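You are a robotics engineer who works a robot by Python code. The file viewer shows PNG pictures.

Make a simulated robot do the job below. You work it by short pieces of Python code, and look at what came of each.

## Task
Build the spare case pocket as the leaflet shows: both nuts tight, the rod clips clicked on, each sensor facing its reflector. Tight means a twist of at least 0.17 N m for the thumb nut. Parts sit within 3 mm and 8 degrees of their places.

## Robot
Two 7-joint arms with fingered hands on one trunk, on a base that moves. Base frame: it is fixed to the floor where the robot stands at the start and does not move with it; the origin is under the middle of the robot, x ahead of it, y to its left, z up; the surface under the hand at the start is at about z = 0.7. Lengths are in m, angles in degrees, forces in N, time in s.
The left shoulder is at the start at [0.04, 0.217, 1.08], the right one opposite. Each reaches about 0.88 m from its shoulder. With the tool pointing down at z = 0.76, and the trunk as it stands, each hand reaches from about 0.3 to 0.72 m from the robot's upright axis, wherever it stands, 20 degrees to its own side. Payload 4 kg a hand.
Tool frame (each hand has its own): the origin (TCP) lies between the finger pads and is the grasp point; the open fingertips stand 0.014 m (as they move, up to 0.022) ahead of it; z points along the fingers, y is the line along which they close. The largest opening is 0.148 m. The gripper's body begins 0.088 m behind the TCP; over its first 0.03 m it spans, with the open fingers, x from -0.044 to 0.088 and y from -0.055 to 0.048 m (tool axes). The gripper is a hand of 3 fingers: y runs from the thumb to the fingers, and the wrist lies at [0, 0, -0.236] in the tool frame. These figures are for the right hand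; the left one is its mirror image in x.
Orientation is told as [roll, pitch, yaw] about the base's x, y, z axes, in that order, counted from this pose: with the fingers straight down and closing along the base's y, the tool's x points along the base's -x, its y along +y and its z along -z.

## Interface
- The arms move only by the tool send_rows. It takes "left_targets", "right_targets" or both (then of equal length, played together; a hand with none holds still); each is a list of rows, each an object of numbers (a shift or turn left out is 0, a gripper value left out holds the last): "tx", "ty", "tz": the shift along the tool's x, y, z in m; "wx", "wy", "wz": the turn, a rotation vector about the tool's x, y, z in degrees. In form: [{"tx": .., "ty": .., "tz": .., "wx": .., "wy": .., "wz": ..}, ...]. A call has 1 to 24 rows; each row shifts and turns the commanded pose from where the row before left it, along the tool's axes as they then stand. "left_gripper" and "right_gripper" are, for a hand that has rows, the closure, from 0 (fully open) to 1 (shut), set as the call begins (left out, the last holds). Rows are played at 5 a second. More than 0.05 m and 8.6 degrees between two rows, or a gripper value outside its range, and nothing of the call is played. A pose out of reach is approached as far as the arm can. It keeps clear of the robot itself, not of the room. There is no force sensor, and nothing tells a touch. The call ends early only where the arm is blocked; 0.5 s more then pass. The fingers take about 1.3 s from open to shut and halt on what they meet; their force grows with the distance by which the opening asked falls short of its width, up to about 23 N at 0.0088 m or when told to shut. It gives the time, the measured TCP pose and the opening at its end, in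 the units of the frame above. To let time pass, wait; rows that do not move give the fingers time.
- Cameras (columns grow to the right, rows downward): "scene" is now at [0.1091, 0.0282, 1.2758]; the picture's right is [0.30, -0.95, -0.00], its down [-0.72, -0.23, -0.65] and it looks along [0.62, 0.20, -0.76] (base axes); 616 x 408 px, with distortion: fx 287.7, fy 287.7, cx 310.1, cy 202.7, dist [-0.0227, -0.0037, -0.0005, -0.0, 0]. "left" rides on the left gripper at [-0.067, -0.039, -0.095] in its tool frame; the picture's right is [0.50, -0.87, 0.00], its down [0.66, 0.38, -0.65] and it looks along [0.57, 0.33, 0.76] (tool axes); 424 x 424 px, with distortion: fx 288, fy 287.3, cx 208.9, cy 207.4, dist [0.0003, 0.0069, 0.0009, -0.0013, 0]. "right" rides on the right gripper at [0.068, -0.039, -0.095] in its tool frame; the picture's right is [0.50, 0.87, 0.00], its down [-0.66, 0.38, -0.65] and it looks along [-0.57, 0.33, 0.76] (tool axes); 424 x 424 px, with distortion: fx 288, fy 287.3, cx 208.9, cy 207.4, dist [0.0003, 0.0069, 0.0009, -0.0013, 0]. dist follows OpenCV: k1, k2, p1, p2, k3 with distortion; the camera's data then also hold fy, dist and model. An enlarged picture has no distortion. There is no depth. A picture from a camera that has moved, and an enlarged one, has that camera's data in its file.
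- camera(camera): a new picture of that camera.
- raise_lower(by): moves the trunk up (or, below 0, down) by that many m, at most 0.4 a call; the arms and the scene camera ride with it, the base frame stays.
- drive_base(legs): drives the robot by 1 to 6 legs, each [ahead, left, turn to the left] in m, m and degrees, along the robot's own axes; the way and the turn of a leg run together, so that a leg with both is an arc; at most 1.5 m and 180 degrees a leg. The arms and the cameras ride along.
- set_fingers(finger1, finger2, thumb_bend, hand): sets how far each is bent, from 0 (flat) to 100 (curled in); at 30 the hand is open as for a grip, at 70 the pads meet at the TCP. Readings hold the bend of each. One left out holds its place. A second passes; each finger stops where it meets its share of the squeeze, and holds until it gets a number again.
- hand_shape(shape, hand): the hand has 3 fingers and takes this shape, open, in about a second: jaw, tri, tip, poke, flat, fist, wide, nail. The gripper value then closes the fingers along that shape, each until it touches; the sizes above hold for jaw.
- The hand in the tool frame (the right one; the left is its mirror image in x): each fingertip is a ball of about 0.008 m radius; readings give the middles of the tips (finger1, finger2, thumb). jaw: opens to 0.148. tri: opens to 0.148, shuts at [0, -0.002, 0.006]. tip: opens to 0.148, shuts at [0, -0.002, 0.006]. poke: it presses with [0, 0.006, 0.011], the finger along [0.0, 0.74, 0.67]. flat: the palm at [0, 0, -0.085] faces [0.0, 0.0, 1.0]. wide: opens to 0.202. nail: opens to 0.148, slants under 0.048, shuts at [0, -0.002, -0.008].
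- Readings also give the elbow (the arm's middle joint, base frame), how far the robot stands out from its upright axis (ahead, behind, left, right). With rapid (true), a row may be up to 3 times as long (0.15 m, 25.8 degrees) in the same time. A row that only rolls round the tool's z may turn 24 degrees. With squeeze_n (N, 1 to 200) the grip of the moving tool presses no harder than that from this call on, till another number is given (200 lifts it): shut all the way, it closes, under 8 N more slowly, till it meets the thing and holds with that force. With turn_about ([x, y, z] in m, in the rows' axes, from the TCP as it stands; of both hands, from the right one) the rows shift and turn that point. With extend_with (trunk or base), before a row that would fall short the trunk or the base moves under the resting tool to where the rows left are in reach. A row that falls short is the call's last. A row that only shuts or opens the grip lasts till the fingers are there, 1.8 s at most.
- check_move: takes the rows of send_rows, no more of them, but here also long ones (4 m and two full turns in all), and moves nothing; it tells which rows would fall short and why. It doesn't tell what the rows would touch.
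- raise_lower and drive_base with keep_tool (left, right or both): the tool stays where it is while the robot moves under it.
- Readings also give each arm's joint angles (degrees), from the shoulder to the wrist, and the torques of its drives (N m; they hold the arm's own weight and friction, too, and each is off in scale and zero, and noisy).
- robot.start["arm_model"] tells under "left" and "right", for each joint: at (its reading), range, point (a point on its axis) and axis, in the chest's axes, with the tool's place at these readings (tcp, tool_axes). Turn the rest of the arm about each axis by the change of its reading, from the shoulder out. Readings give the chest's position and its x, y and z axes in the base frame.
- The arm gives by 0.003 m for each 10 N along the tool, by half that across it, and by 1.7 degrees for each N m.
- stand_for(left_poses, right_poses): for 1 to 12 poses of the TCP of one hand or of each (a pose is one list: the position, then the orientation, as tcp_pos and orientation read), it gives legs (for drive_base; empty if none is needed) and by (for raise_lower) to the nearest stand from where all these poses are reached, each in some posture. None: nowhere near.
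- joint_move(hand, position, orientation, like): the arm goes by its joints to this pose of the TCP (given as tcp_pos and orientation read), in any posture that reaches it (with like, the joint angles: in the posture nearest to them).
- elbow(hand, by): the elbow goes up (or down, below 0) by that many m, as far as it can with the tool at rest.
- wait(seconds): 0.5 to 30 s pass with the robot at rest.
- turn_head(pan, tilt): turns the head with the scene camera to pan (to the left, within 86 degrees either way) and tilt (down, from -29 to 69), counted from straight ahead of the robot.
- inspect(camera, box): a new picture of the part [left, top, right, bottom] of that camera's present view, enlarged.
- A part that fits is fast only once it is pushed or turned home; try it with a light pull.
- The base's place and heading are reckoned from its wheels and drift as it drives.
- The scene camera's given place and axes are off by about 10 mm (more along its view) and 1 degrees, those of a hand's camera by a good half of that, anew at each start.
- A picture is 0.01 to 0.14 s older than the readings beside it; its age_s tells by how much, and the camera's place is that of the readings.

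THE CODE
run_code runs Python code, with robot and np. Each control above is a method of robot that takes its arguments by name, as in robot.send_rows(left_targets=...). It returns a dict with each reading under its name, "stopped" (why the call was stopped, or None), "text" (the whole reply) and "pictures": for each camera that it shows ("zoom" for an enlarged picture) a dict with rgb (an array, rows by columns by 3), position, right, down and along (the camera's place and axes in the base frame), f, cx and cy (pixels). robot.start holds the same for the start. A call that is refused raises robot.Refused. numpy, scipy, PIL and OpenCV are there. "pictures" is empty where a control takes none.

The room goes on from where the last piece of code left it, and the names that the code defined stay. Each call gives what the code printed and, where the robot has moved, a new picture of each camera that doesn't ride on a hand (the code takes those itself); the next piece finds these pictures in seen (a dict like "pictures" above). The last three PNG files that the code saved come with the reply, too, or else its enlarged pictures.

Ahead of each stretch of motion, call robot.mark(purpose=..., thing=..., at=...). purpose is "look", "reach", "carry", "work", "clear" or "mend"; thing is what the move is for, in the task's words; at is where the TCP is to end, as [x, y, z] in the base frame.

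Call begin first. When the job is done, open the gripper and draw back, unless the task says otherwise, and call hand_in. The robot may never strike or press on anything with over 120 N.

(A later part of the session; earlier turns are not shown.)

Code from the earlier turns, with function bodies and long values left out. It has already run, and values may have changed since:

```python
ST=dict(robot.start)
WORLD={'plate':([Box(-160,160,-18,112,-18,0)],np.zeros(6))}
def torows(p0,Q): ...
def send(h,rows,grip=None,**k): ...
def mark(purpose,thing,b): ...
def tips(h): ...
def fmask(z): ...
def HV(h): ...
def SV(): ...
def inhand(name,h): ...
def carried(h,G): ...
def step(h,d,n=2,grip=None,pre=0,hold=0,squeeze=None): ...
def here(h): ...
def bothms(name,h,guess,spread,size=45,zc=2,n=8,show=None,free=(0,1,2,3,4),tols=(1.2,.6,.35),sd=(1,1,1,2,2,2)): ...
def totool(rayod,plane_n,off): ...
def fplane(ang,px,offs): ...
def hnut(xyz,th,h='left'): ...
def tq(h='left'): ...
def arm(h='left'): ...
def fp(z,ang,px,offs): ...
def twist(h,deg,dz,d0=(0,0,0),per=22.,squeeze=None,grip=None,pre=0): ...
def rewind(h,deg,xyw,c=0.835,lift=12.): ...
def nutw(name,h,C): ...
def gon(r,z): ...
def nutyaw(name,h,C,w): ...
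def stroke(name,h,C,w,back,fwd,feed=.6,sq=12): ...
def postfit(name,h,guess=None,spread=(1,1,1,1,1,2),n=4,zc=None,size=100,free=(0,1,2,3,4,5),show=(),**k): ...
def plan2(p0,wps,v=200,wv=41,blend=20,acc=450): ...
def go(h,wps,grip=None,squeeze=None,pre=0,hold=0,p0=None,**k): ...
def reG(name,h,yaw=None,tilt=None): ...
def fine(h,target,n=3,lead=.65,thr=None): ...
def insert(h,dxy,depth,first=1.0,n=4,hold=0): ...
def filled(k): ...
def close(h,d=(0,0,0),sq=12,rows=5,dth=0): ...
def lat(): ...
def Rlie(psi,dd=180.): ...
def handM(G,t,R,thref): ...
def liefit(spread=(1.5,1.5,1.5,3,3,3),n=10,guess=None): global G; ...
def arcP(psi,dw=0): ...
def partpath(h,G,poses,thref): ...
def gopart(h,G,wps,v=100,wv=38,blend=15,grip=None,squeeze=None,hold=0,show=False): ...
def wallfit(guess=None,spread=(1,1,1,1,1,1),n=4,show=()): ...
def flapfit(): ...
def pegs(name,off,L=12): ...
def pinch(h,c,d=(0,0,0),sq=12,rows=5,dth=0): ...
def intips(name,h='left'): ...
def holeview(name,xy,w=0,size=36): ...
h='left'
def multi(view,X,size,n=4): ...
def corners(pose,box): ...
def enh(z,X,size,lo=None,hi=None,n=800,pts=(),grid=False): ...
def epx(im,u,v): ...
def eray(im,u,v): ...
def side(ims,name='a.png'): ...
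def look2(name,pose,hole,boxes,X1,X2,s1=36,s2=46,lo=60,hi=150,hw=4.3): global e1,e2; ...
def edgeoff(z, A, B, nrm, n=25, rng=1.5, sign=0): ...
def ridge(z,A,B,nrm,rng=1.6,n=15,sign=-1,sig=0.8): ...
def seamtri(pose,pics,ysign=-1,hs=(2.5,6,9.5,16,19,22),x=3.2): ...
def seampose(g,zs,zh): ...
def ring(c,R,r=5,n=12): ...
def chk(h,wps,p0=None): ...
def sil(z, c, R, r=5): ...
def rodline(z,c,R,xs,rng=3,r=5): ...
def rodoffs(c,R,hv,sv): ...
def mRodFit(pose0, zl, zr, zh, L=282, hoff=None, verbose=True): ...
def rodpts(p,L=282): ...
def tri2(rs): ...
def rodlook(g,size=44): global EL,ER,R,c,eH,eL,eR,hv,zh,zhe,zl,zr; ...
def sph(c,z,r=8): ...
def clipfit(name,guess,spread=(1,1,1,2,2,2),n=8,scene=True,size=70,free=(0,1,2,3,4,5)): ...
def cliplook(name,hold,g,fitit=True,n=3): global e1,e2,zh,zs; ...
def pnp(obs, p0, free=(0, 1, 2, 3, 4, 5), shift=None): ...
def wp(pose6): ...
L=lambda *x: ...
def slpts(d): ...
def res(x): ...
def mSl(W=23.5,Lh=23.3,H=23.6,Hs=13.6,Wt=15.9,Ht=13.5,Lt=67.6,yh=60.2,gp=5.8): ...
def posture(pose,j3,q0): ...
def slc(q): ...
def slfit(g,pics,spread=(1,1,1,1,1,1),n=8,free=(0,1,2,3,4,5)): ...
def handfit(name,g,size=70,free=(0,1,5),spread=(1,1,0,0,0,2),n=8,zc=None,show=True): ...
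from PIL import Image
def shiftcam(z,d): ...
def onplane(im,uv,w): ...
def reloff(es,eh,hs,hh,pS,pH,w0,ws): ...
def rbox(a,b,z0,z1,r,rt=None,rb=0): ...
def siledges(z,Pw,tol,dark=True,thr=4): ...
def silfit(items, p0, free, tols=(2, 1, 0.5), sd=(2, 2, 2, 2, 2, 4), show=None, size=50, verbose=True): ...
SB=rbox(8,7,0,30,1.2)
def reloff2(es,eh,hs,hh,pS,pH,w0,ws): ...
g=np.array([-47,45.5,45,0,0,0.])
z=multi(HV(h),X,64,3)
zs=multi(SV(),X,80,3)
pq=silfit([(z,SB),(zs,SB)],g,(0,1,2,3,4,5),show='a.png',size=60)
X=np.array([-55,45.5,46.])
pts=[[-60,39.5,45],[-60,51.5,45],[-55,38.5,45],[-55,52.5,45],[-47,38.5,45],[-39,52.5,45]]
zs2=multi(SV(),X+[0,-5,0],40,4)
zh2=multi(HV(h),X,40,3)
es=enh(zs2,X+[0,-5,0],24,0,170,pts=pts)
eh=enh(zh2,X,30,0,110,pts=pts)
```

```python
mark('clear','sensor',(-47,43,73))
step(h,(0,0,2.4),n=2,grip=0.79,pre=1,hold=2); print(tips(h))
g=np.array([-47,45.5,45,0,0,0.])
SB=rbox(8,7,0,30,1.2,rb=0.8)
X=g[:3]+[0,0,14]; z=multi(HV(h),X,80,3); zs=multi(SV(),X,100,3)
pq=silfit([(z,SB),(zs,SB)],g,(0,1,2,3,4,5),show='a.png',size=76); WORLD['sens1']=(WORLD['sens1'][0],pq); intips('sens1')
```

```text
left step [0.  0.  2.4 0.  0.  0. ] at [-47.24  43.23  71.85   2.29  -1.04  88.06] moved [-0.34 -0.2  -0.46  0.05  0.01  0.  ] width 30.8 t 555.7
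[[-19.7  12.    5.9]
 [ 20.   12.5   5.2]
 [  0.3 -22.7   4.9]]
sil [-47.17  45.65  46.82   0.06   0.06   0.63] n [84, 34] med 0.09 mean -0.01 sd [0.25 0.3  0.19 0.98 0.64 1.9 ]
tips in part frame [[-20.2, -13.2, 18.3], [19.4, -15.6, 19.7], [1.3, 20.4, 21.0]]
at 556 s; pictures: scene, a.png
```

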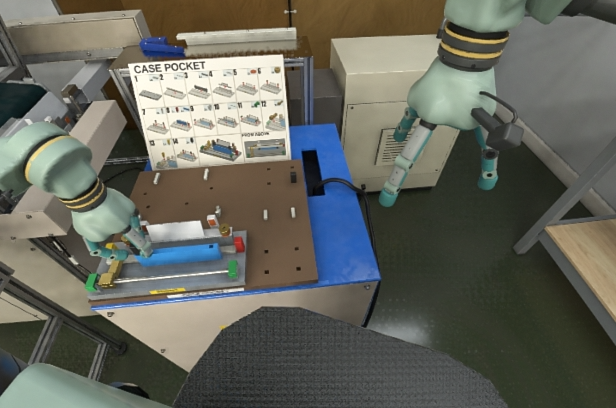

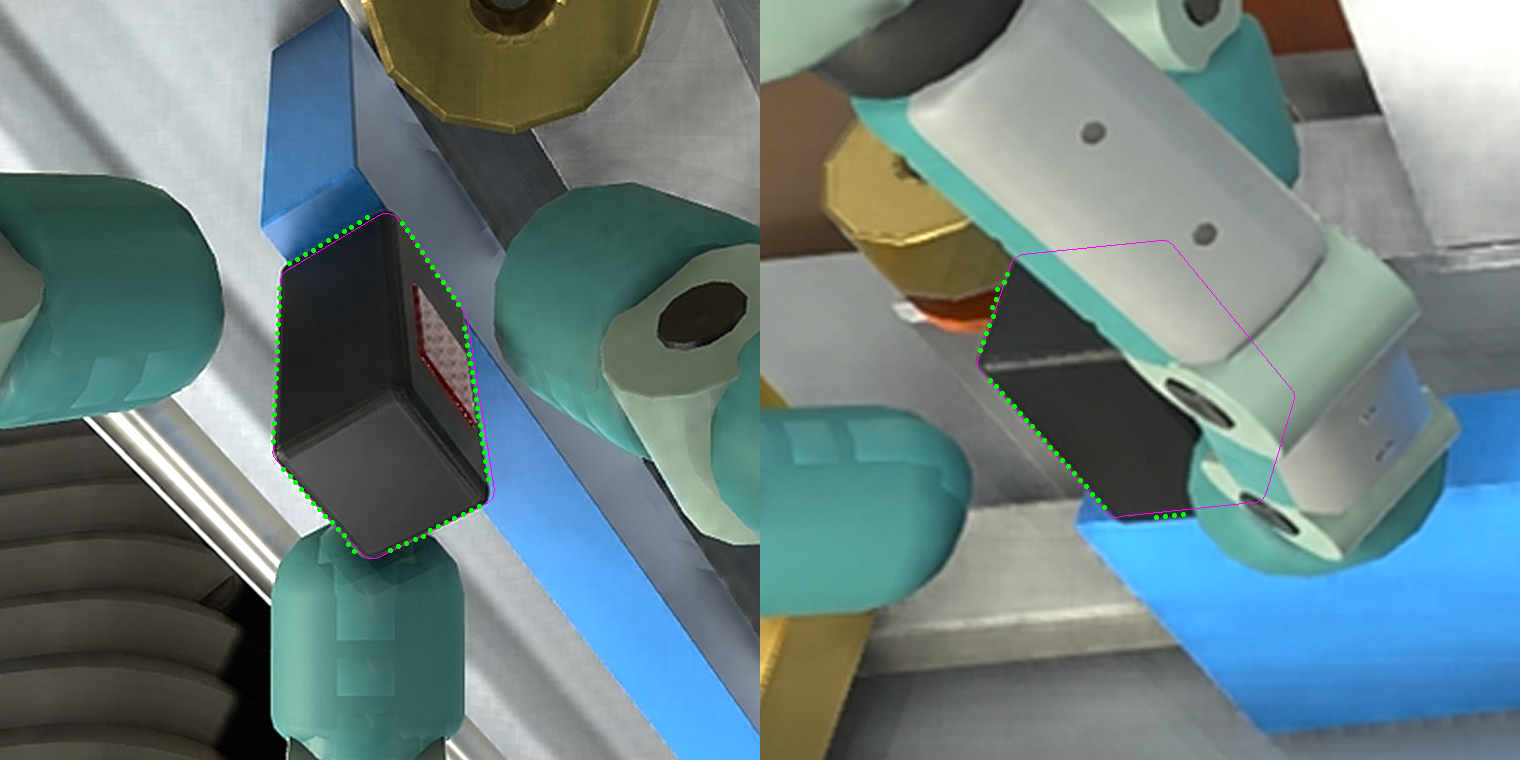

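```python
mark('reach','sensor',(284,282,10))
p=here(h)
go(h,[[p[0],p[1],108,p[3],p[4],88],[-10,75,124,1,-.5,89],[150,188,100,0,0,90],[274,275,52,0,0,90],[284.3,282,34,0,0,90]],v=[70,120,170,140,60],blend=[12,25,40,14])
X=np.array([284.3,283,0.]); z=multi(HV(h),X,60,3); zs=multi(SV(),X,90,3)
pp=silfit([(z,SB),(zs,SB)],[284.3,283,-18,0,0,0],(0,1,2,5),show='a.png',size=80); WORLD['sens2']=(WORLD['sens2'][0],pp); intips('sens2')
p_s=silfit([(zs,SB)],[284.3,283,-18,0,0,0],(0,1,5)); p_h=silfit([(z,SB)],[284.3,283,-18,0,0,0],(0,1,5))
g=np.array([-47,45.5,45,0,0,0.]); z1=multi(SV(),g[:3]+[0,0,14],70,4)
p1=silfit([(z1,SB)],g,(0,2),show='b.png',size=56)
```

```text
left 18 rows, at [283.53 283.05  33.26  -0.19   0.21  90.29] err [-0.77  1.05 -0.74 -0.19  0.21  0.29] width 30.8 t 559.8 j [82.6, 23.6, -92.1, 46.0, -121.6, 98.2, 17.4] elbow [102.  69. 314.] tq [20.91, 0.73, 5.6, 0.09, -0.13, -0.01, -0.01] None
sil [284.39 281.58 -16.19   0.     0.    -3.17] n [82, 86] med 0.11 mean -0.05 sd [0.03 0.04 0.06 0.27]
tips in part frame [[-19.9, -11.8, 43.7], [19.8, -9.9, 44.2], [-2.0, 24.1, 44.5]]
sil [284.47 283.65 -18.     0.     0.    -2.07] n [86] med 0.07 mean 0.02 sd [0.03 0.08 0.31]
sil [285.17 280.99 -18.     0.     0.    -5.44] n [81] med 0.20 mean 0.11 sd [0.07 0.06 0.46]
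sil [-47.73  45.5   46.59   0.     0.     0.  ] n [45] med 0.07 mean -0.02 sd [0.05 0.12]
at 560 s; pictures: scene, a.png, b.png
```

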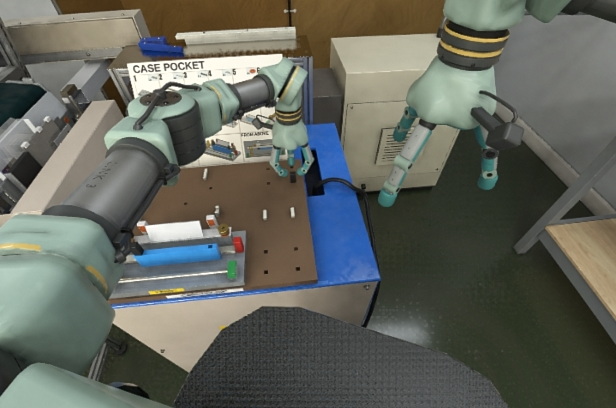

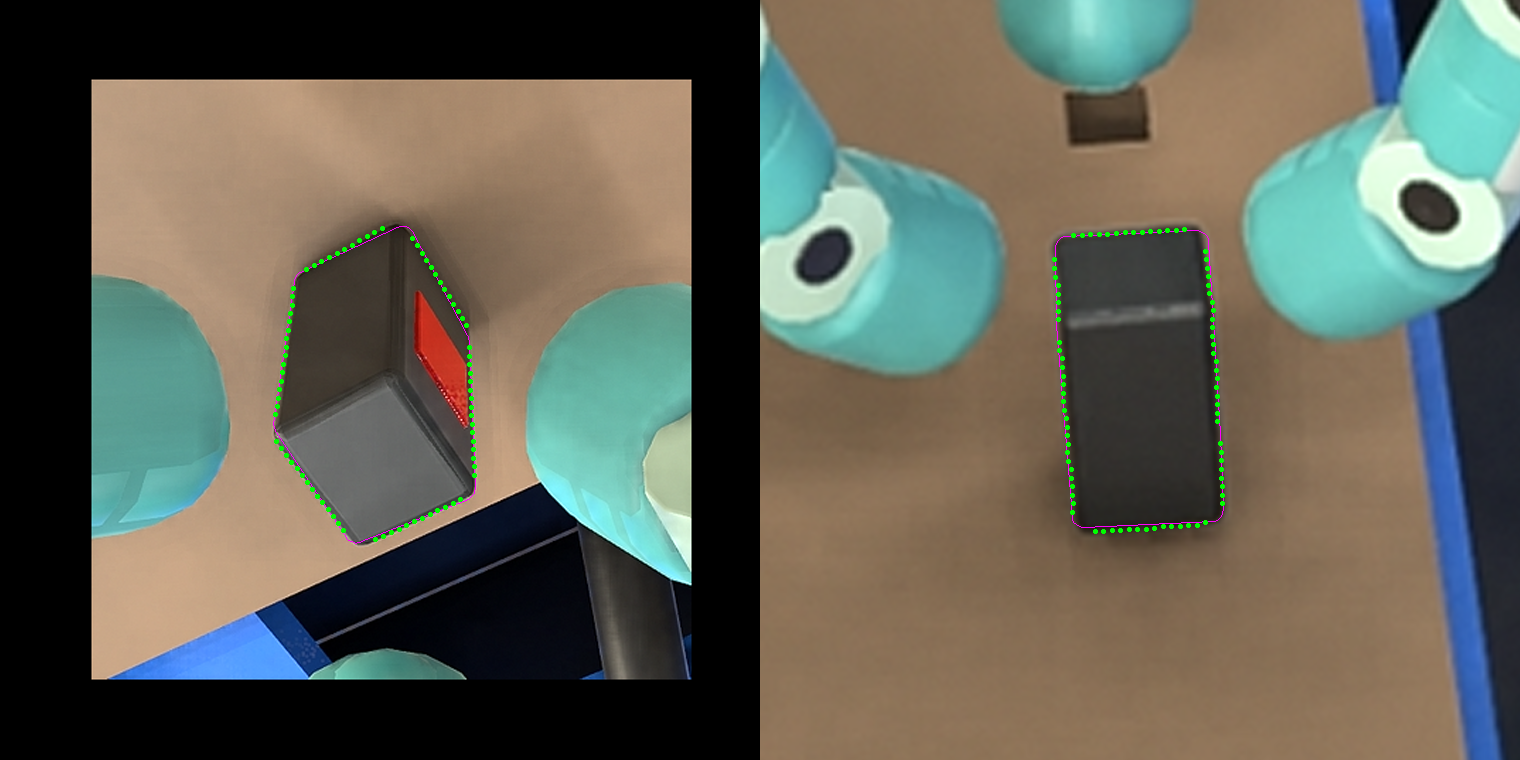

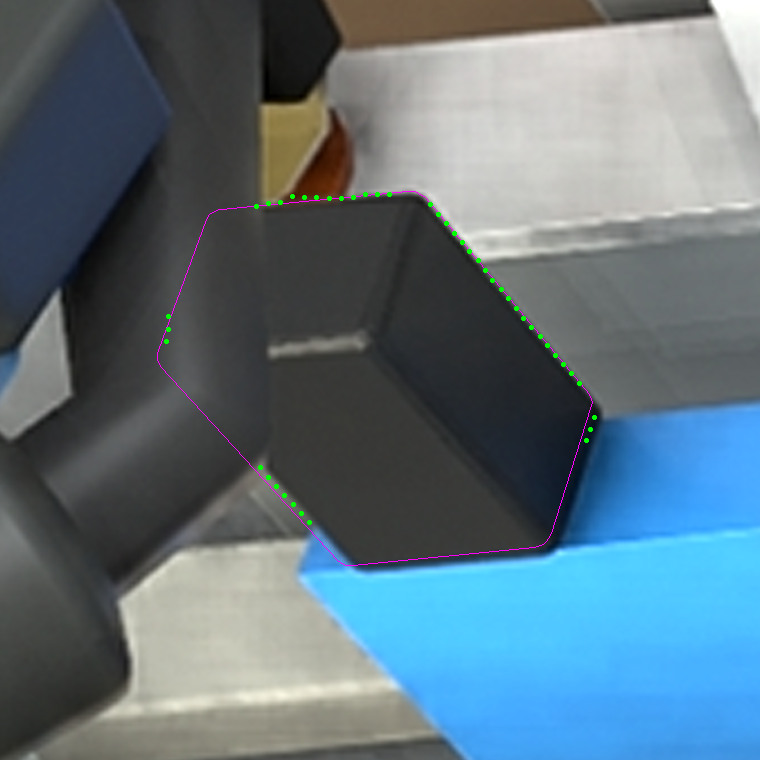

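```python
SB=rbox(8,7,0,30,1.2)
p=here(h); d=np.array([0.8,-2.3,-21.0,0,0,-1.0])
send(h,torows(p,np.array([p+d*[.7,.7,.42,0,0,.6],p+d*[1,1,.8,0,0,1],p+d]))); q=here(h); print(q,q-p,tips(h))
g=np.r_[pp[:3]+(q-p-d)[:3],0,0,-1]
X=g[:3]+[0,0,15]; z=multi(HV(h),X,70,3); zs=multi(SV(),np.array([284.3,283,0.]),90,3)
for dw in (-1.5,0,1.5):
    pq=silfit([(z,SB)],np.r_[q[:2]+[0,1],q[2]-28.3+dw,0,0,-1],(0,1,5)); print(pq[:3]-q[:3])
pq=silfit([(z,SB)],np.r_[q[:2]+[0,1],q[2]-28.3,0,0,-1],(0,1,5),show='a.png',size=64)
side([enh(zs,[284.3,283,0.],80,0,160)],'b.png')
```

```text
[283.9587 280.4168  11.5461  -0.3655   0.3553  89.4325] [  0.4335  -2.6334 -21.7145  -0.1746   0.1445  -0.8559] [[-19.7  12.    5.9]
 [ 20.   12.5   5.2]
 [  0.3 -22.7   4.9]]
sil [285.44 280.91 -18.25   0.     0.    -1.99] n [85] med 0.07 mean -0.01 sd [0.06 0.05 0.37]
[  1.4787   0.4971 -29.8   ]
sil [284.58 281.52 -16.75   0.     0.    -4.08] n [85] med 0.06 mean -0.03 sd [0.06 0.04 0.36]
[  0.6217   1.0999 -28.3   ]
sil [283.57 281.84 -15.25   0.     0.    -1.09] n [85] med 0.11 mean -0.10 sd [0.05 0.06 0.4 ]
[ -0.3937   1.4279 -26.8   ]
sil [284.58 281.52 -16.75   0.     0.    -4.08] n [85] med 0.06 mean -0.03 sd [0.06 0.04 0.36]
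at 561 s; pictures: scene, a.png, b.png
```

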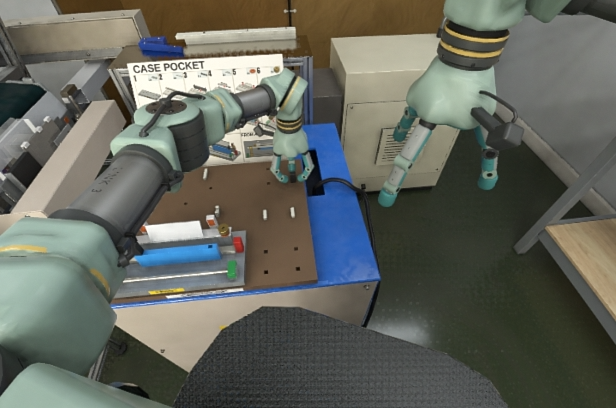

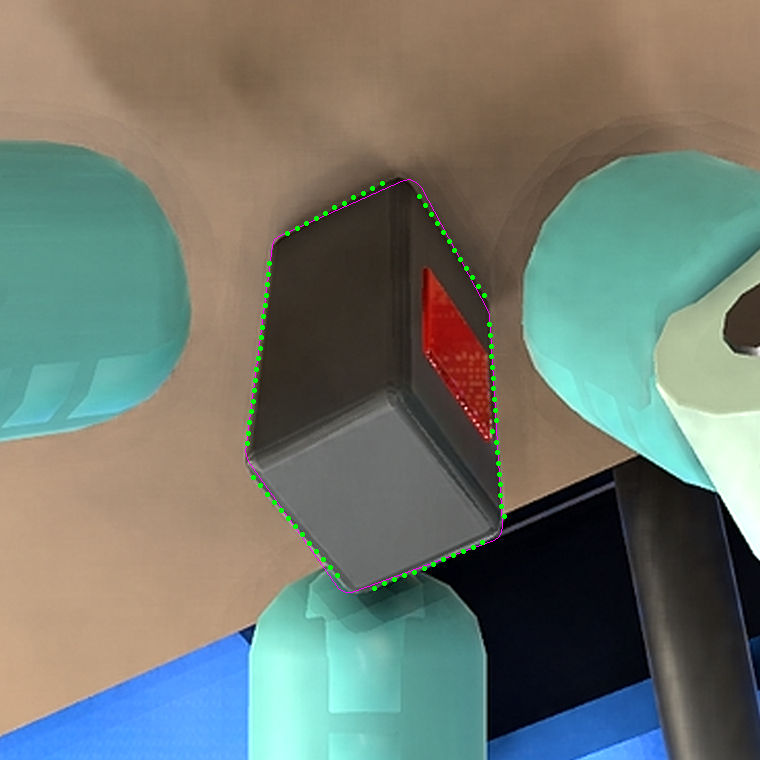

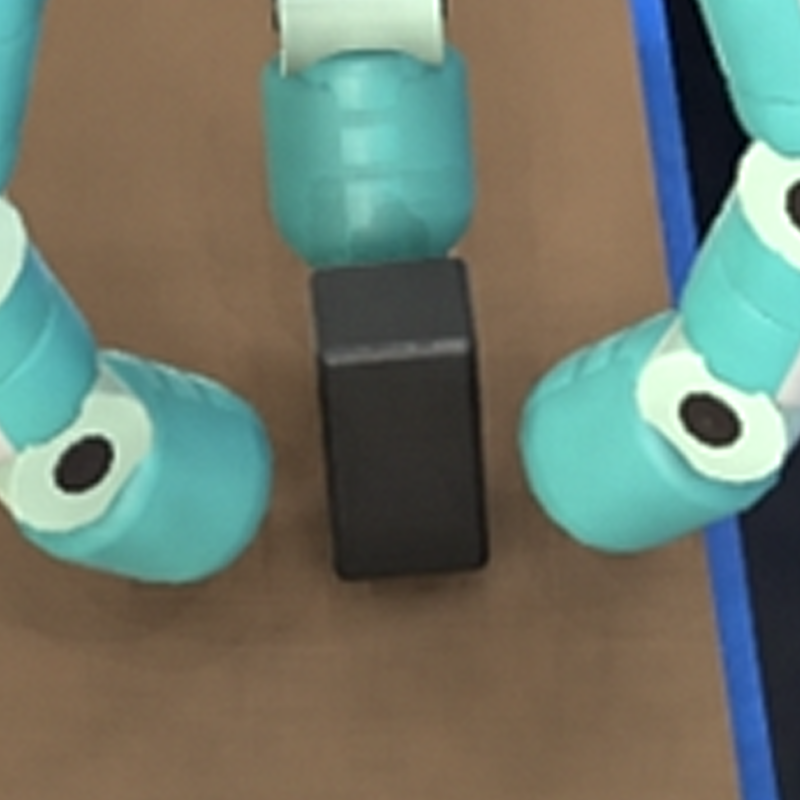

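```python
pinch(h,0.918,d=(0.7,0.05,0.2),sq=12,rows=8)
q=here(h); g=np.r_[q[:3]+[0,1,-27.3],0,0,0]
X=g[:3]+[0,0,12]; z=multi(HV(h),X,64,3); zs=multi(SV(),X,80,3)
pq=silfit([(z,SB),(zs,SB)],g,(0,1,2,3,4,5),show='a.png',size=60); WORLD['sens2']=(WORLD['sens2'][0],pq); intips('sens2'); print(pq[:3]-q[:3])
```

```text
pinched at [284.2  280.93  11.72  -0.26   0.23  89.38] width 16.8 r [15.1 13.4 15.1] tips [[-13.4, 7.0, 4.9], [12.2, 5.5, 4.7], [-0.5, -15.1, 5.4]] t 563.8
sil [283.68 282.34 -15.8   -2.14  -0.58   1.15] n [47, 53] med 0.08 mean -0.00 sd [0.07 0.11 0.06 0.27 0.22 0.35]
tips in part frame [[-12.9, -8.9, 22.5], [12.7, -8.2, 22.4], [0.6, 12.8, 22.5]]
[ -0.5154   1.4047 -27.5202]
at 564 s; pictures: scene, a.png
```

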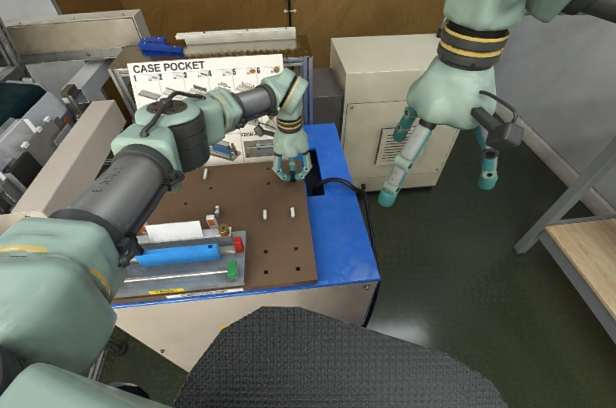

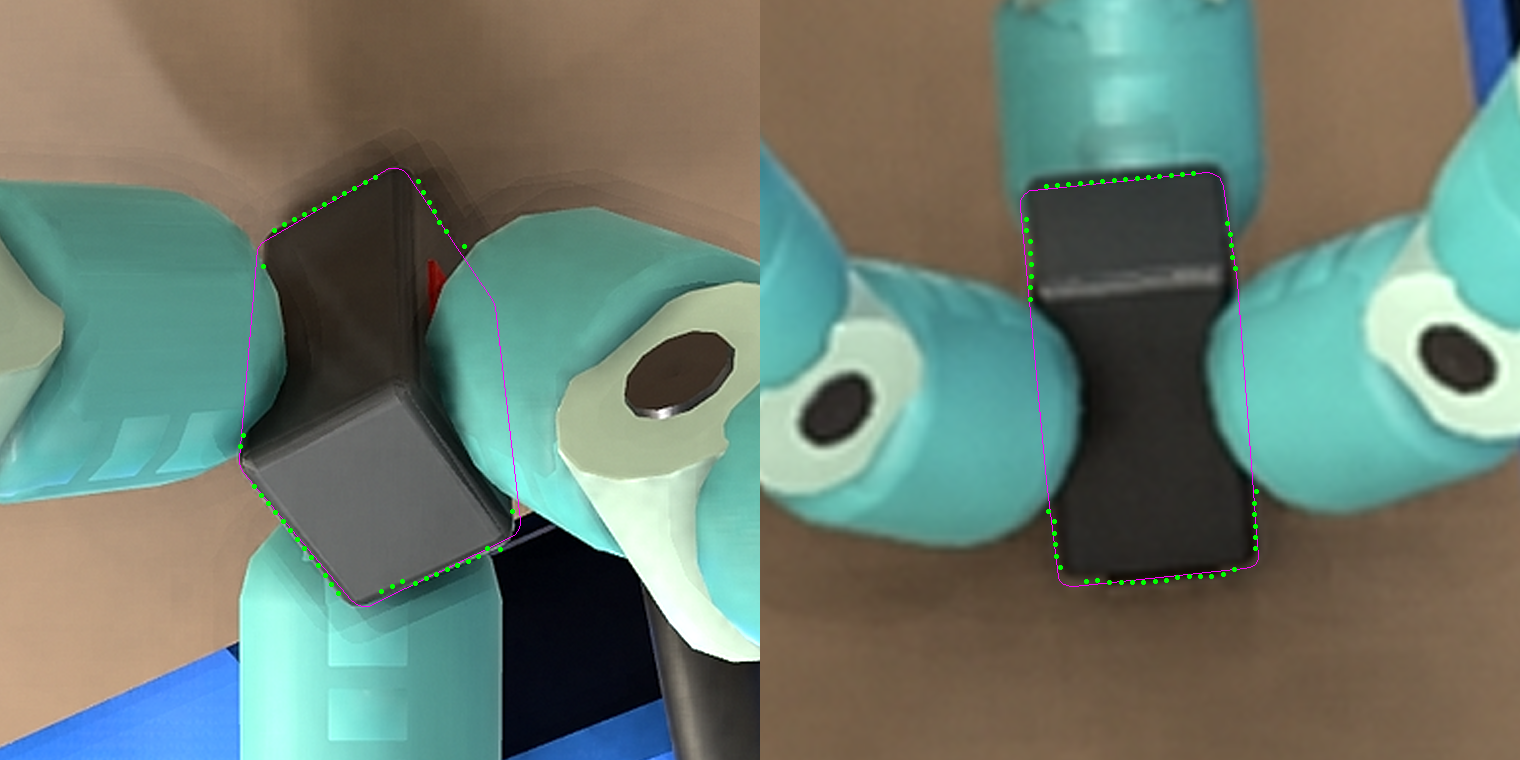

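```python
mark('carry','sensor',(97,44,73))
step(h,(0,0,19),n=3)
q=here(h); g=np.r_[q[:3]+[-.3,1.2,-27.4],-2,0,1]
X=g[:3]+[0,0,10]; z=multi(HV(h),X,64,3); zs=multi(SV(),X,80,3)
pq=silfit([(z,SB),(zs,SB)],g,(0,1,2,3,4,5),show='a.png',size=60); WORLD['sens2']=(WORLD['sens2'][0],pq); intips('sens2'); print(pq[:3]-q[:3],tips(h))
G=inhand('sens2',h); c0=carried(h,G); print(G[0])
wps=[[264,257,42,c0[3],c0[4],c0[5]],[172,138,93,c0[3]/2,c0[4]/2,.5],[110,58,93,0,0,0],[97,45.5,79,0,0,0],[97,45.5,62,0,0,0]]
Q=gopart(h,G,wps,v=[90,150,130,80,45],blend=[20,35,14,10],show='only')
```

```text
left step [ 0.  0. 19.  0.  0.  0.] at [282.98 280.79  31.62  -0.31   0.15  89.3 ] moved [-1.22 -0.14 19.91 -0.05 -0.08 -0.09] width 16.8 t 564.8
sil [283.11 282.8    3.84  -0.67  -0.4    6.14] n [49, 37] med 0.14 mean 0.01 sd [0.08 0.14 0.07 0.37 0.21 0.46]
tips in part frame [[-14.4, -7.6, 22.9], [11.2, -9.2, 22.9], [1.1, 12.8, 22.5]]
[  0.136    2.0009 -27.7869] [[-13.4   7.    4.9]
 [ 12.2   5.5   4.7]
 [ -0.5 -15.1   5.4]]
[ 0.1828 -2.1538 27.7752]
[[278.9 275.3  39.7  -0.3   0.2  89.3]
 [272.3 266.3  53.   -0.3   0.2  89.3]
 [263.8 255.   66.5  -0.3   0.2  89.2]
 [249.4 236.3  77.8  -0.2   0.2  88.4]
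 [232.6 214.6  87.1  -0.2   0.2  87.4]
 [215.8 192.9  96.4  -0.1   0.2  86.4]
 [199.1 171.2 105.7  -0.    0.3  85.3]
 [182.4 149.6 114.2   0.    0.3  84.4]
 [166.1 128.5 119.2   0.1   0.3  83.8]
 [150.4 108.2 120.8   0.2   0.4  83.5]
 [135.1  88.4 120.8   0.3   0.4  83.4]
 [119.7  68.5 120.8   0.4   0.5  83.2]
 [106.5  52.7 116.7   0.4   0.5  83.2]
 [ 98.7  45.  107.1   0.4   0.5  83.2]
 [ 96.8  43.2  97.2   0.4   0.5  83.2]
 [ 96.8  43.2  89.8   0.4   0.5  83.2]]
at 565 s; pictures: scene, a.png
```

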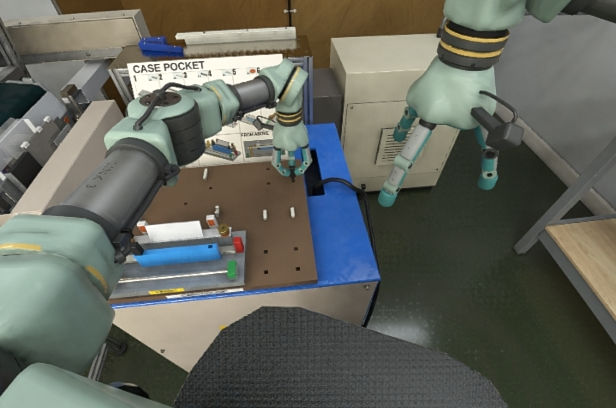

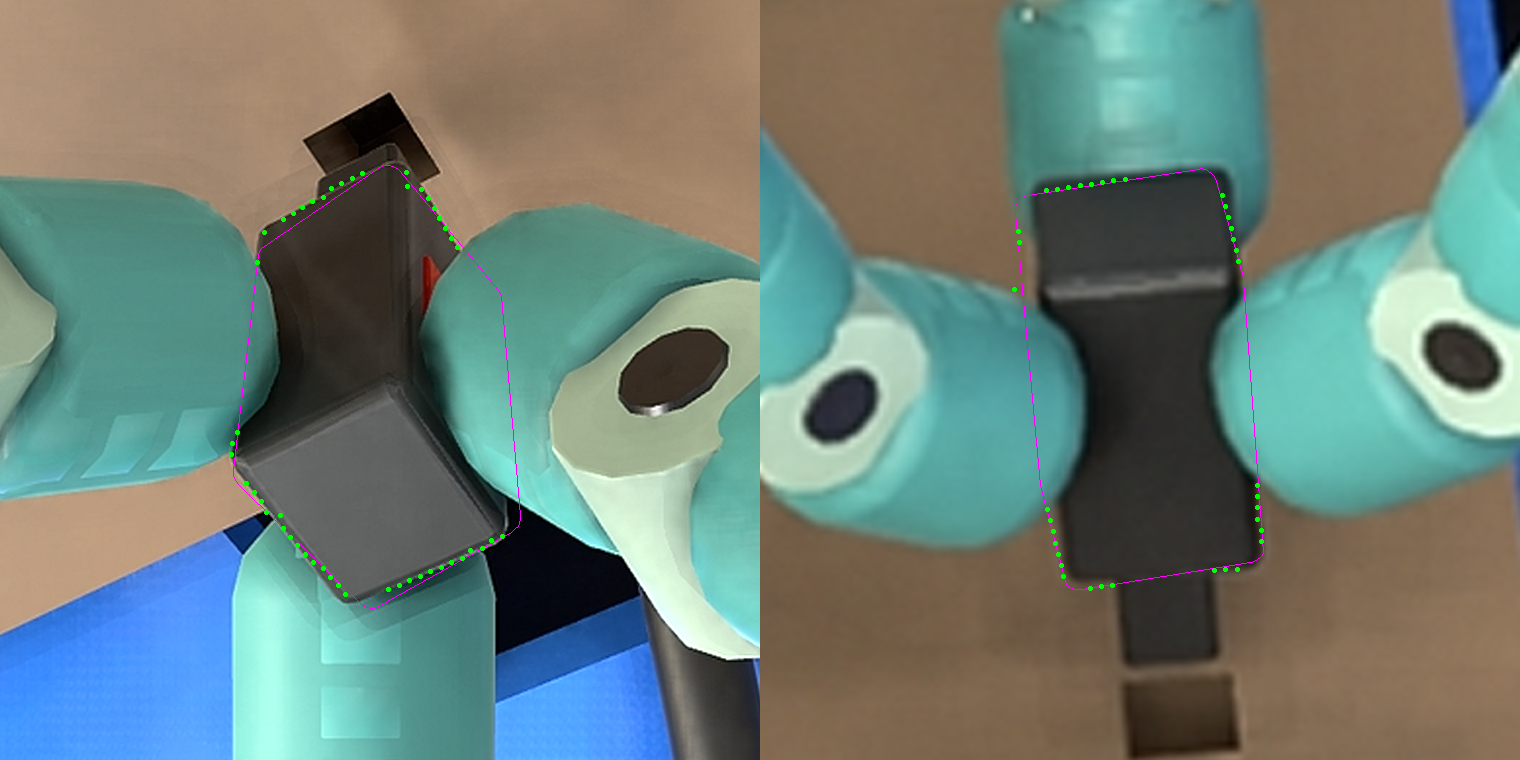

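```python
g=np.r_[q[:3]+[-.5,1.4,-27.5],-2,-.5,0]
ph_=silfit([(z,SB)],g,(0,1,3,4,5),sd=(1,1,1,1,1,2),show='a.png',size=60); print(ph_[:3]-q[:3])
ps_=silfit([(zs,SB)],g,(0,1,4,5),sd=(2,2,1,1,1,2),show='b.png',size=60)
```

```text
sil [282.08 282.76   4.12  -0.69   0.73   1.31] n [49] med 0.10 mean 0.01 sd [0.33 0.24 0.92 1.35 2.01]
[ -0.9037   1.9698 -27.5   ]
sil [283.72 282.52   4.12  -2.    -0.53  -0.08] n [29] med 0.07 mean -0.06 sd [0.12 0.14 0.25 0.76]
at 565 s; pictures: a.png, b.png
```

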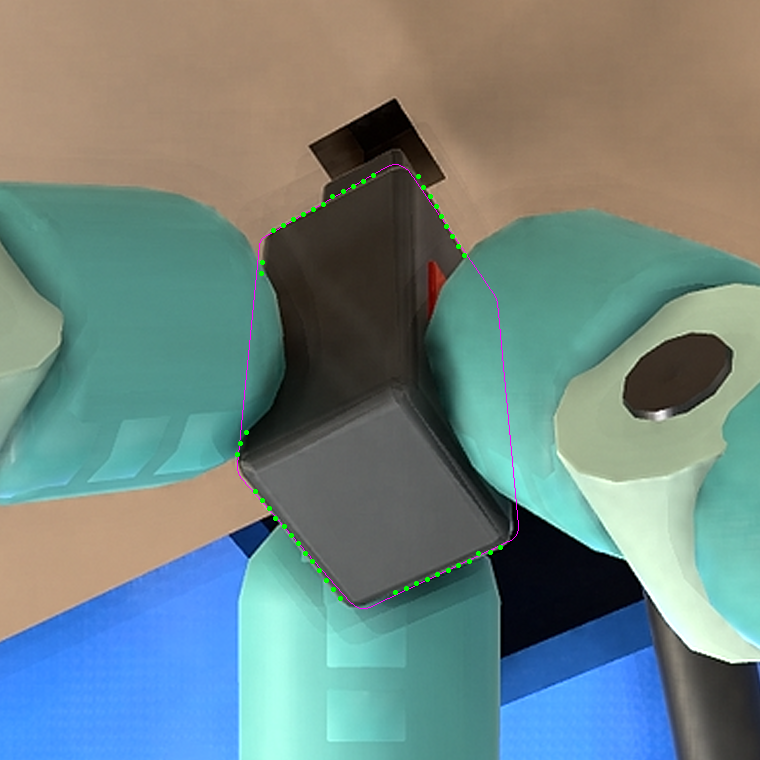

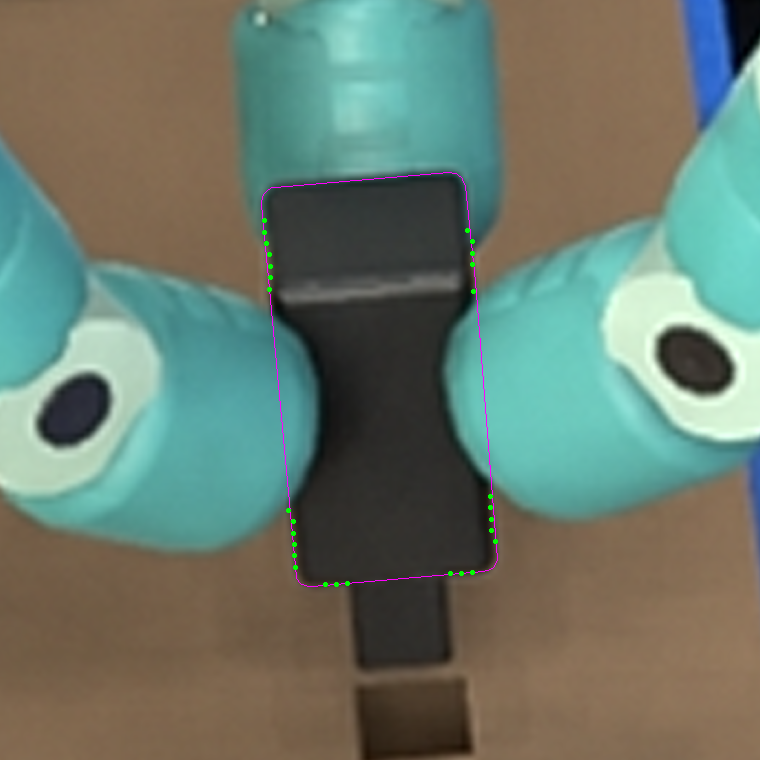

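```python
WORLD['sens2']=(WORLD['sens2'][0],np.r_[q[:3]+[-.6,1.8,-27.5],-1.2,-.3,.4])
G=inhand('sens2',h); c0=carried(h,G)
wps=[[264,257,42,c0[3],c0[4],c0[5]],[172,138,93,c0[3]/2,c0[4]/2,.2],[110,58,93,0,0,0],[97,45.5,79,0,0,0],[97,45.5,62,0,0,0]]
gopart(h,G,wps,v=[90,150,130,80,45],blend=[20,35,14,10])
g=np.array(carried(h,G)); print(g)
X=g[:3]+[0,0,6]; z=multi(HV(h),X,64,3); zs=multi(SV(),X,80,3)
pq=silfit([(z,SB),(zs,SB)],g,(0,1,2,3,4,5),show='a.png',size=60); WORLD['sens2']=(WORLD['sens2'][0],pq); intips('sens2'); print(tips(h))
X=np.array([97,45.5,48.]); zs2=multi(SV(),X,40,4); zh2=multi(HV(h),X,36,3)
es=enh(zs2,X,26,0,170); eh=enh(zh2,X,26,0,170); side([es,eh],'b.png')
```

```text
left 16 rows, at [98.84 44.03 87.54  0.99  0.35 88.92] err [ 1.11  0.91 -1.92  0.09 -0.09  0.02] width 16.7 t 569.1 j [85.0, 70.4, -91.5, 131.2, -129.6, 104.9, 51.4] elbow [-174.  -20.  344.] tq [9.8, 0.26, 6.86, 0.41, -0.12, 0.01, 0.01] None
[98.1535 46.4563 60.0866  0.0949 -0.0939  0.0168]
sil [97.97 46.64 60.19  0.42  0.08  2.  ] n [48, 46] med 0.14 mean -0.02 sd [0.1  0.09 0.08 0.25 0.27 0.39]
tips in part frame [[-13.0, -8.7, 22.5], [12.9, -9.9, 21.8], [1.6, 12.0, 23.0]]
[[-13.4   7.    4.9]
 [ 12.6   6.8   5.4]
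 [  0.1 -14.4   4.5]]
at 569 s; pictures: scene, a.png, b.png
```

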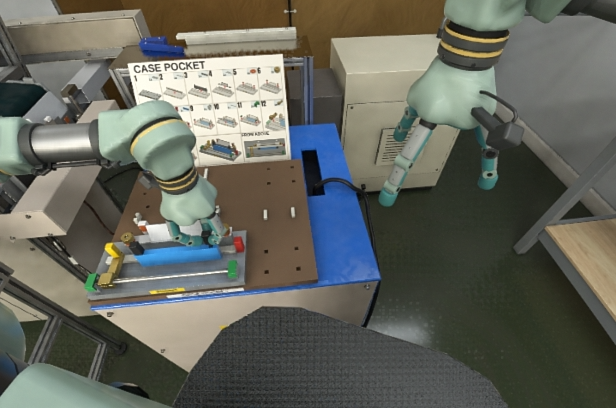

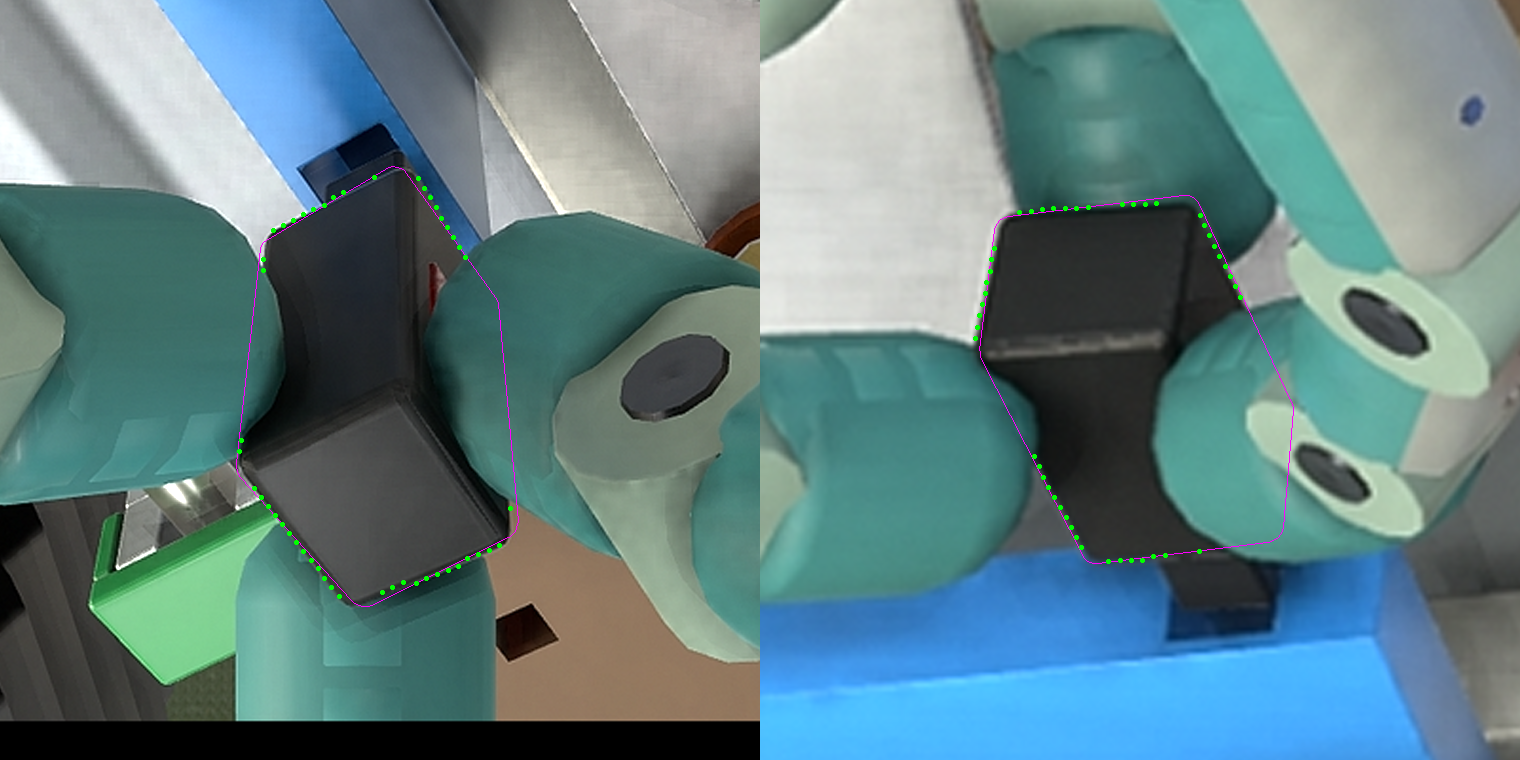

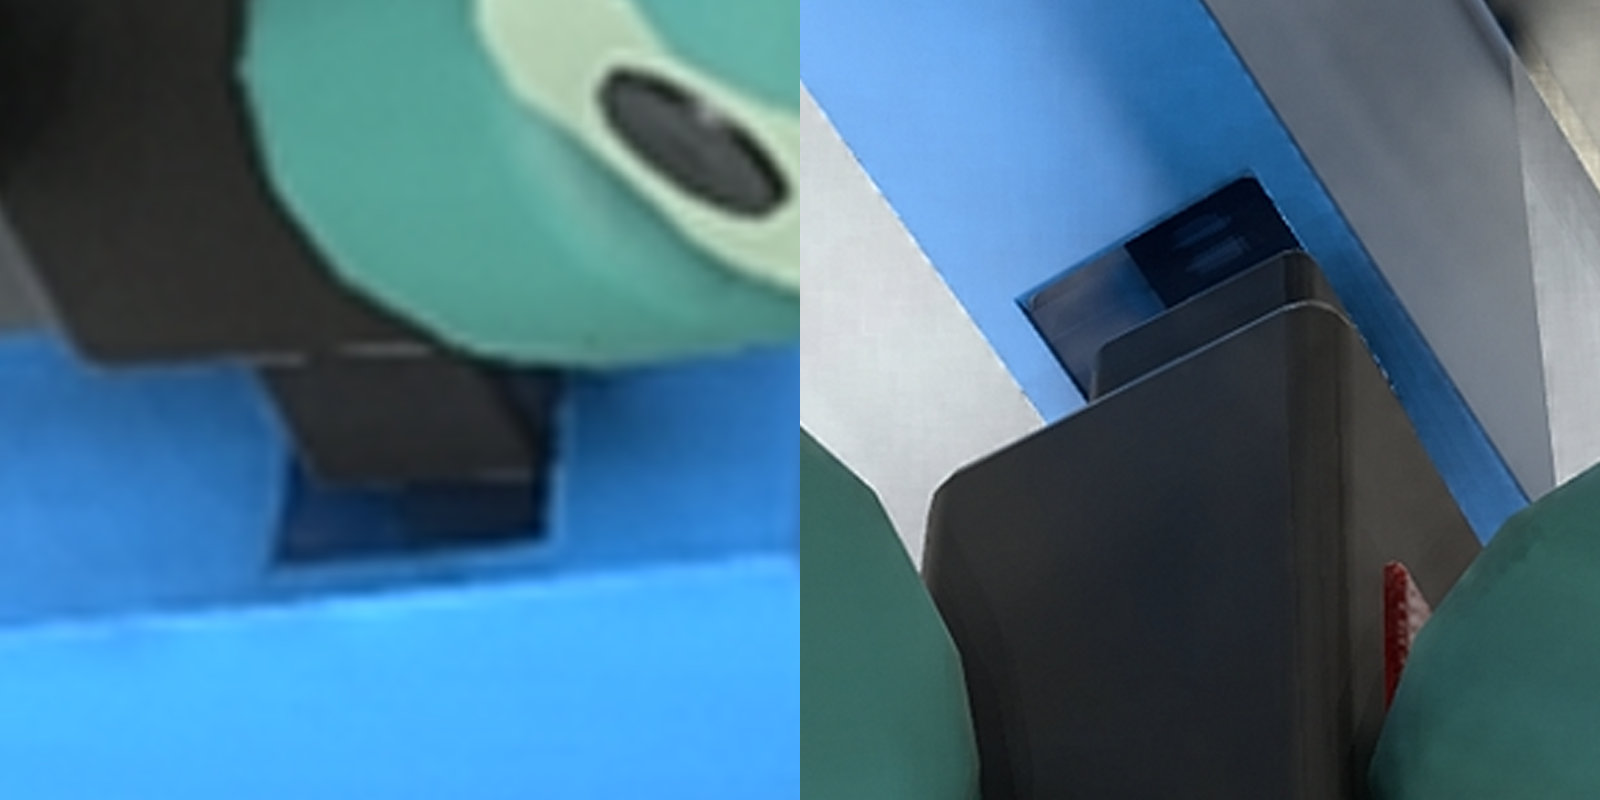

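```python
reloff2(es,eh,[(272,566),(547,540),(575,321)],[(212,299),(453,167),(600,390)],[(312,487),(548,465)],[(296,347),(502,241)],45,(46,46.5,47,47.5,48,49))
```

```text
centres [96.978  45.7566 45.    ] [96.821  45.8751 45.    ] size [8.9 8.6 0. ] [9.2 8.9 0. ] hole yaw -0.9
46 scene [0.68 1.97] len 7.71 hand [1.91 0.96] yaw hand -2.1 len 7.49 yaw sc -0.2
46.5 scene [0.85 1.63] len 7.71 hand [1.7 1.1] yaw hand -2.1 len 7.46 yaw sc -0.2
47 scene [1.02 1.29] len 7.7 hand [1.48 1.23] yaw hand -2.1 len 7.43 yaw sc -0.2
47.5 scene [1.19 0.95] len 7.69 hand [1.26 1.37] yaw hand -2.1 len 7.41 yaw sc -0.2
48 scene [1.36 0.61] len 7.68 hand [1.05 1.51] yaw hand -2.1 len 7.38 yaw sc -0.2
49 scene [ 1.7  -0.08] len 7.67 hand [0.62 1.78] yaw hand -2.1 len 7.32 yaw sc -0.2
at 569 s; pictures: none, as the robot has not moved
```

```python
p=here(h); Q=np.array([p+[-.8,-.85,-.4,0,0,.5],p+[-1.1,-1.15,-1.1,0,0,.7]])
send(h,torows(p,Q)); q=here(h); print(q, q-p)
X=np.array([97,45.5,47.]); zs2=multi(SV(),X,40,4); zh2=multi(HV(h),X,36,3)
es=enh(zs2,X,24,0,150); eh=enh(zh2,X,24,0,150); side([es,eh],'b.png')
```

```text
[97.7257 42.8828 87.1746  0.889   0.3134 89.3653] [-1.1108 -1.1476 -0.3619 -0.0985 -0.0379  0.4489]
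at 570 s; pictures: scene, b.png
```

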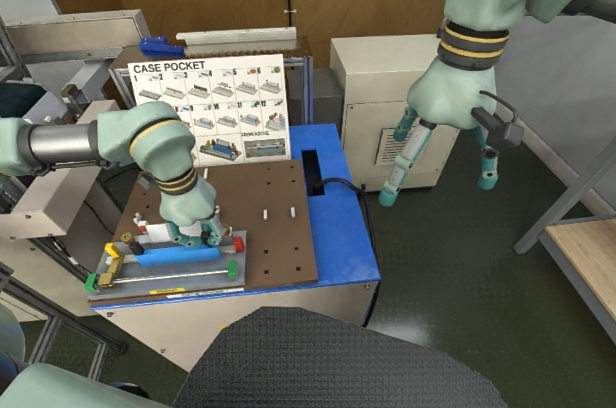

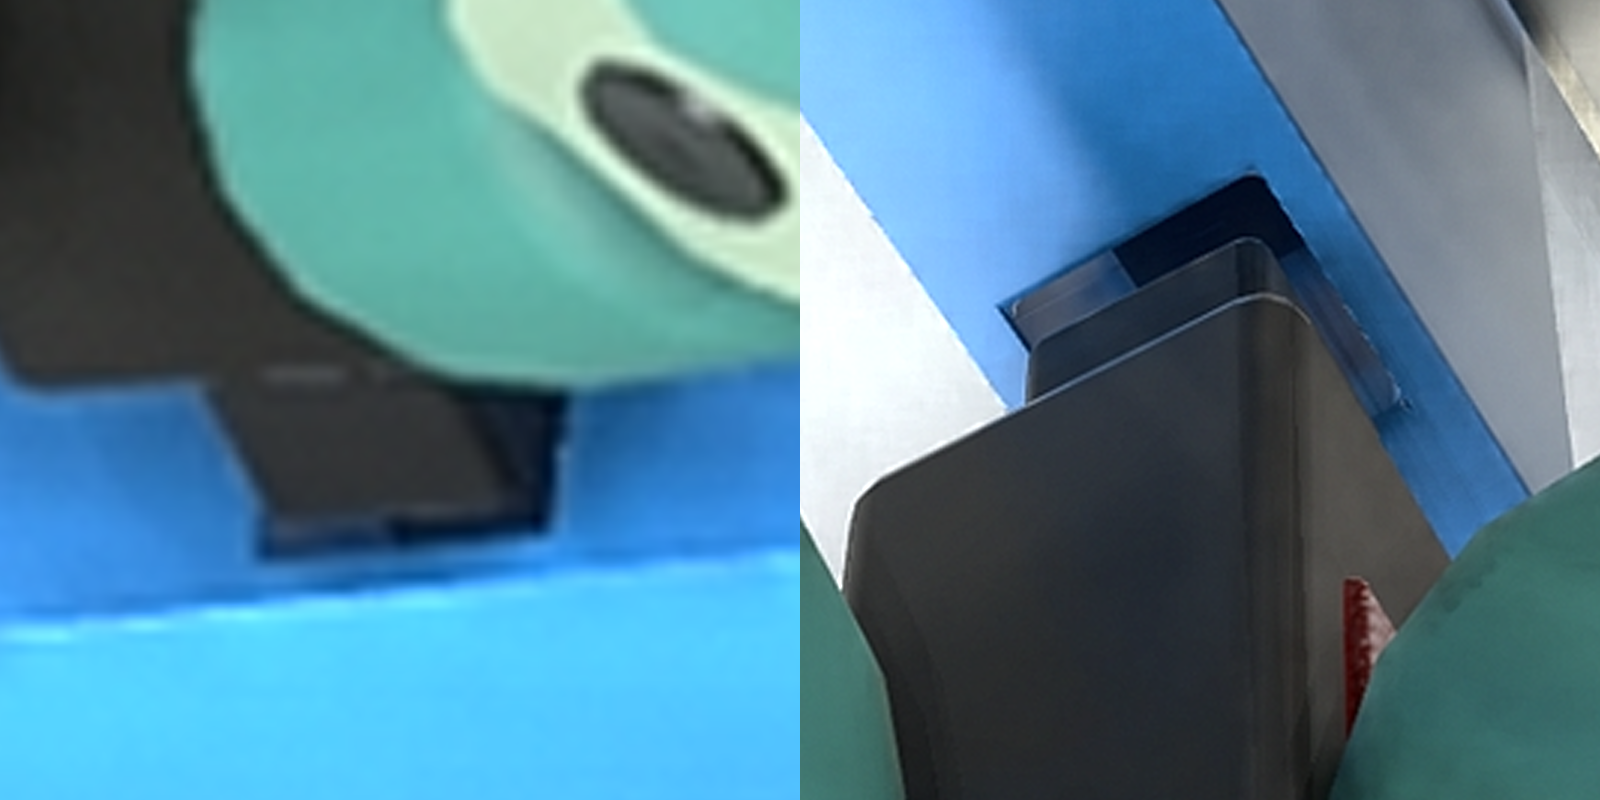

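```python
reloff2(es,eh,[(255,562),(552,534),(582,297)],[(195,306),(456,164),(614,405)],[(268,528),(527,505)],[(228,347),(457,228)],45,(45.5,46,46.5,47,47.5))
```

```text
centres [97.0317 45.7435 45.    ] [96.7788 45.8475 45.    ] size [8.9 8.6 0. ] [9.1 8.9 0. ] hole yaw -0.4
45.5 scene [-0.13  0.52] len 7.8 hand [ 0.93 -0.35] yaw hand -1.4 len 7.71 yaw sc -0.5
46 scene [0.04 0.18] len 7.79 hand [ 0.71 -0.21] yaw hand -1.4 len 7.68 yaw sc -0.5
46.5 scene [ 0.22 -0.16] len 7.78 hand [ 0.5  -0.07] yaw hand -1.4 len 7.65 yaw sc -0.5
47 scene [ 0.39 -0.5 ] len 7.78 hand [0.28 0.06] yaw hand -1.4 len 7.62 yaw sc -0.5
47.5 scene [ 0.56 -0.84] len 7.77 hand [0.06 0.2 ] yaw hand -1.4 len 7.59 yaw sc -0.5
at 570 s; pictures: none, as the robot has not moved
```

```python
insert(h,(-0.25,0.1),5.6,first=0.8,n=2)
X=np.array([97,45.5,48.]); zs2=multi(SV(),X,46,3); zh2=multi(HV(h),X,42,2)
es=enh(zs2,X,32,0,170); eh=enh(zh2,X,32,0,170); side([es,eh],'b.png')
```

```text
insert moved [-0.63 -0.69 -5.62  0.08  0.03 -0.02] of (-0.25, 0.1) 5.6 tips [[-13.4, 7.0, 4.9], [12.6, 6.8, 5.4], [-0.4, -14.6, 4.4]] chest [0.1258, -0.2134, 1.095] tq [9.6, 0.29, 6.33, 0.08, -0.05, 0.06, -0.01] None
at 571 s; pictures: scene, b.png
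```

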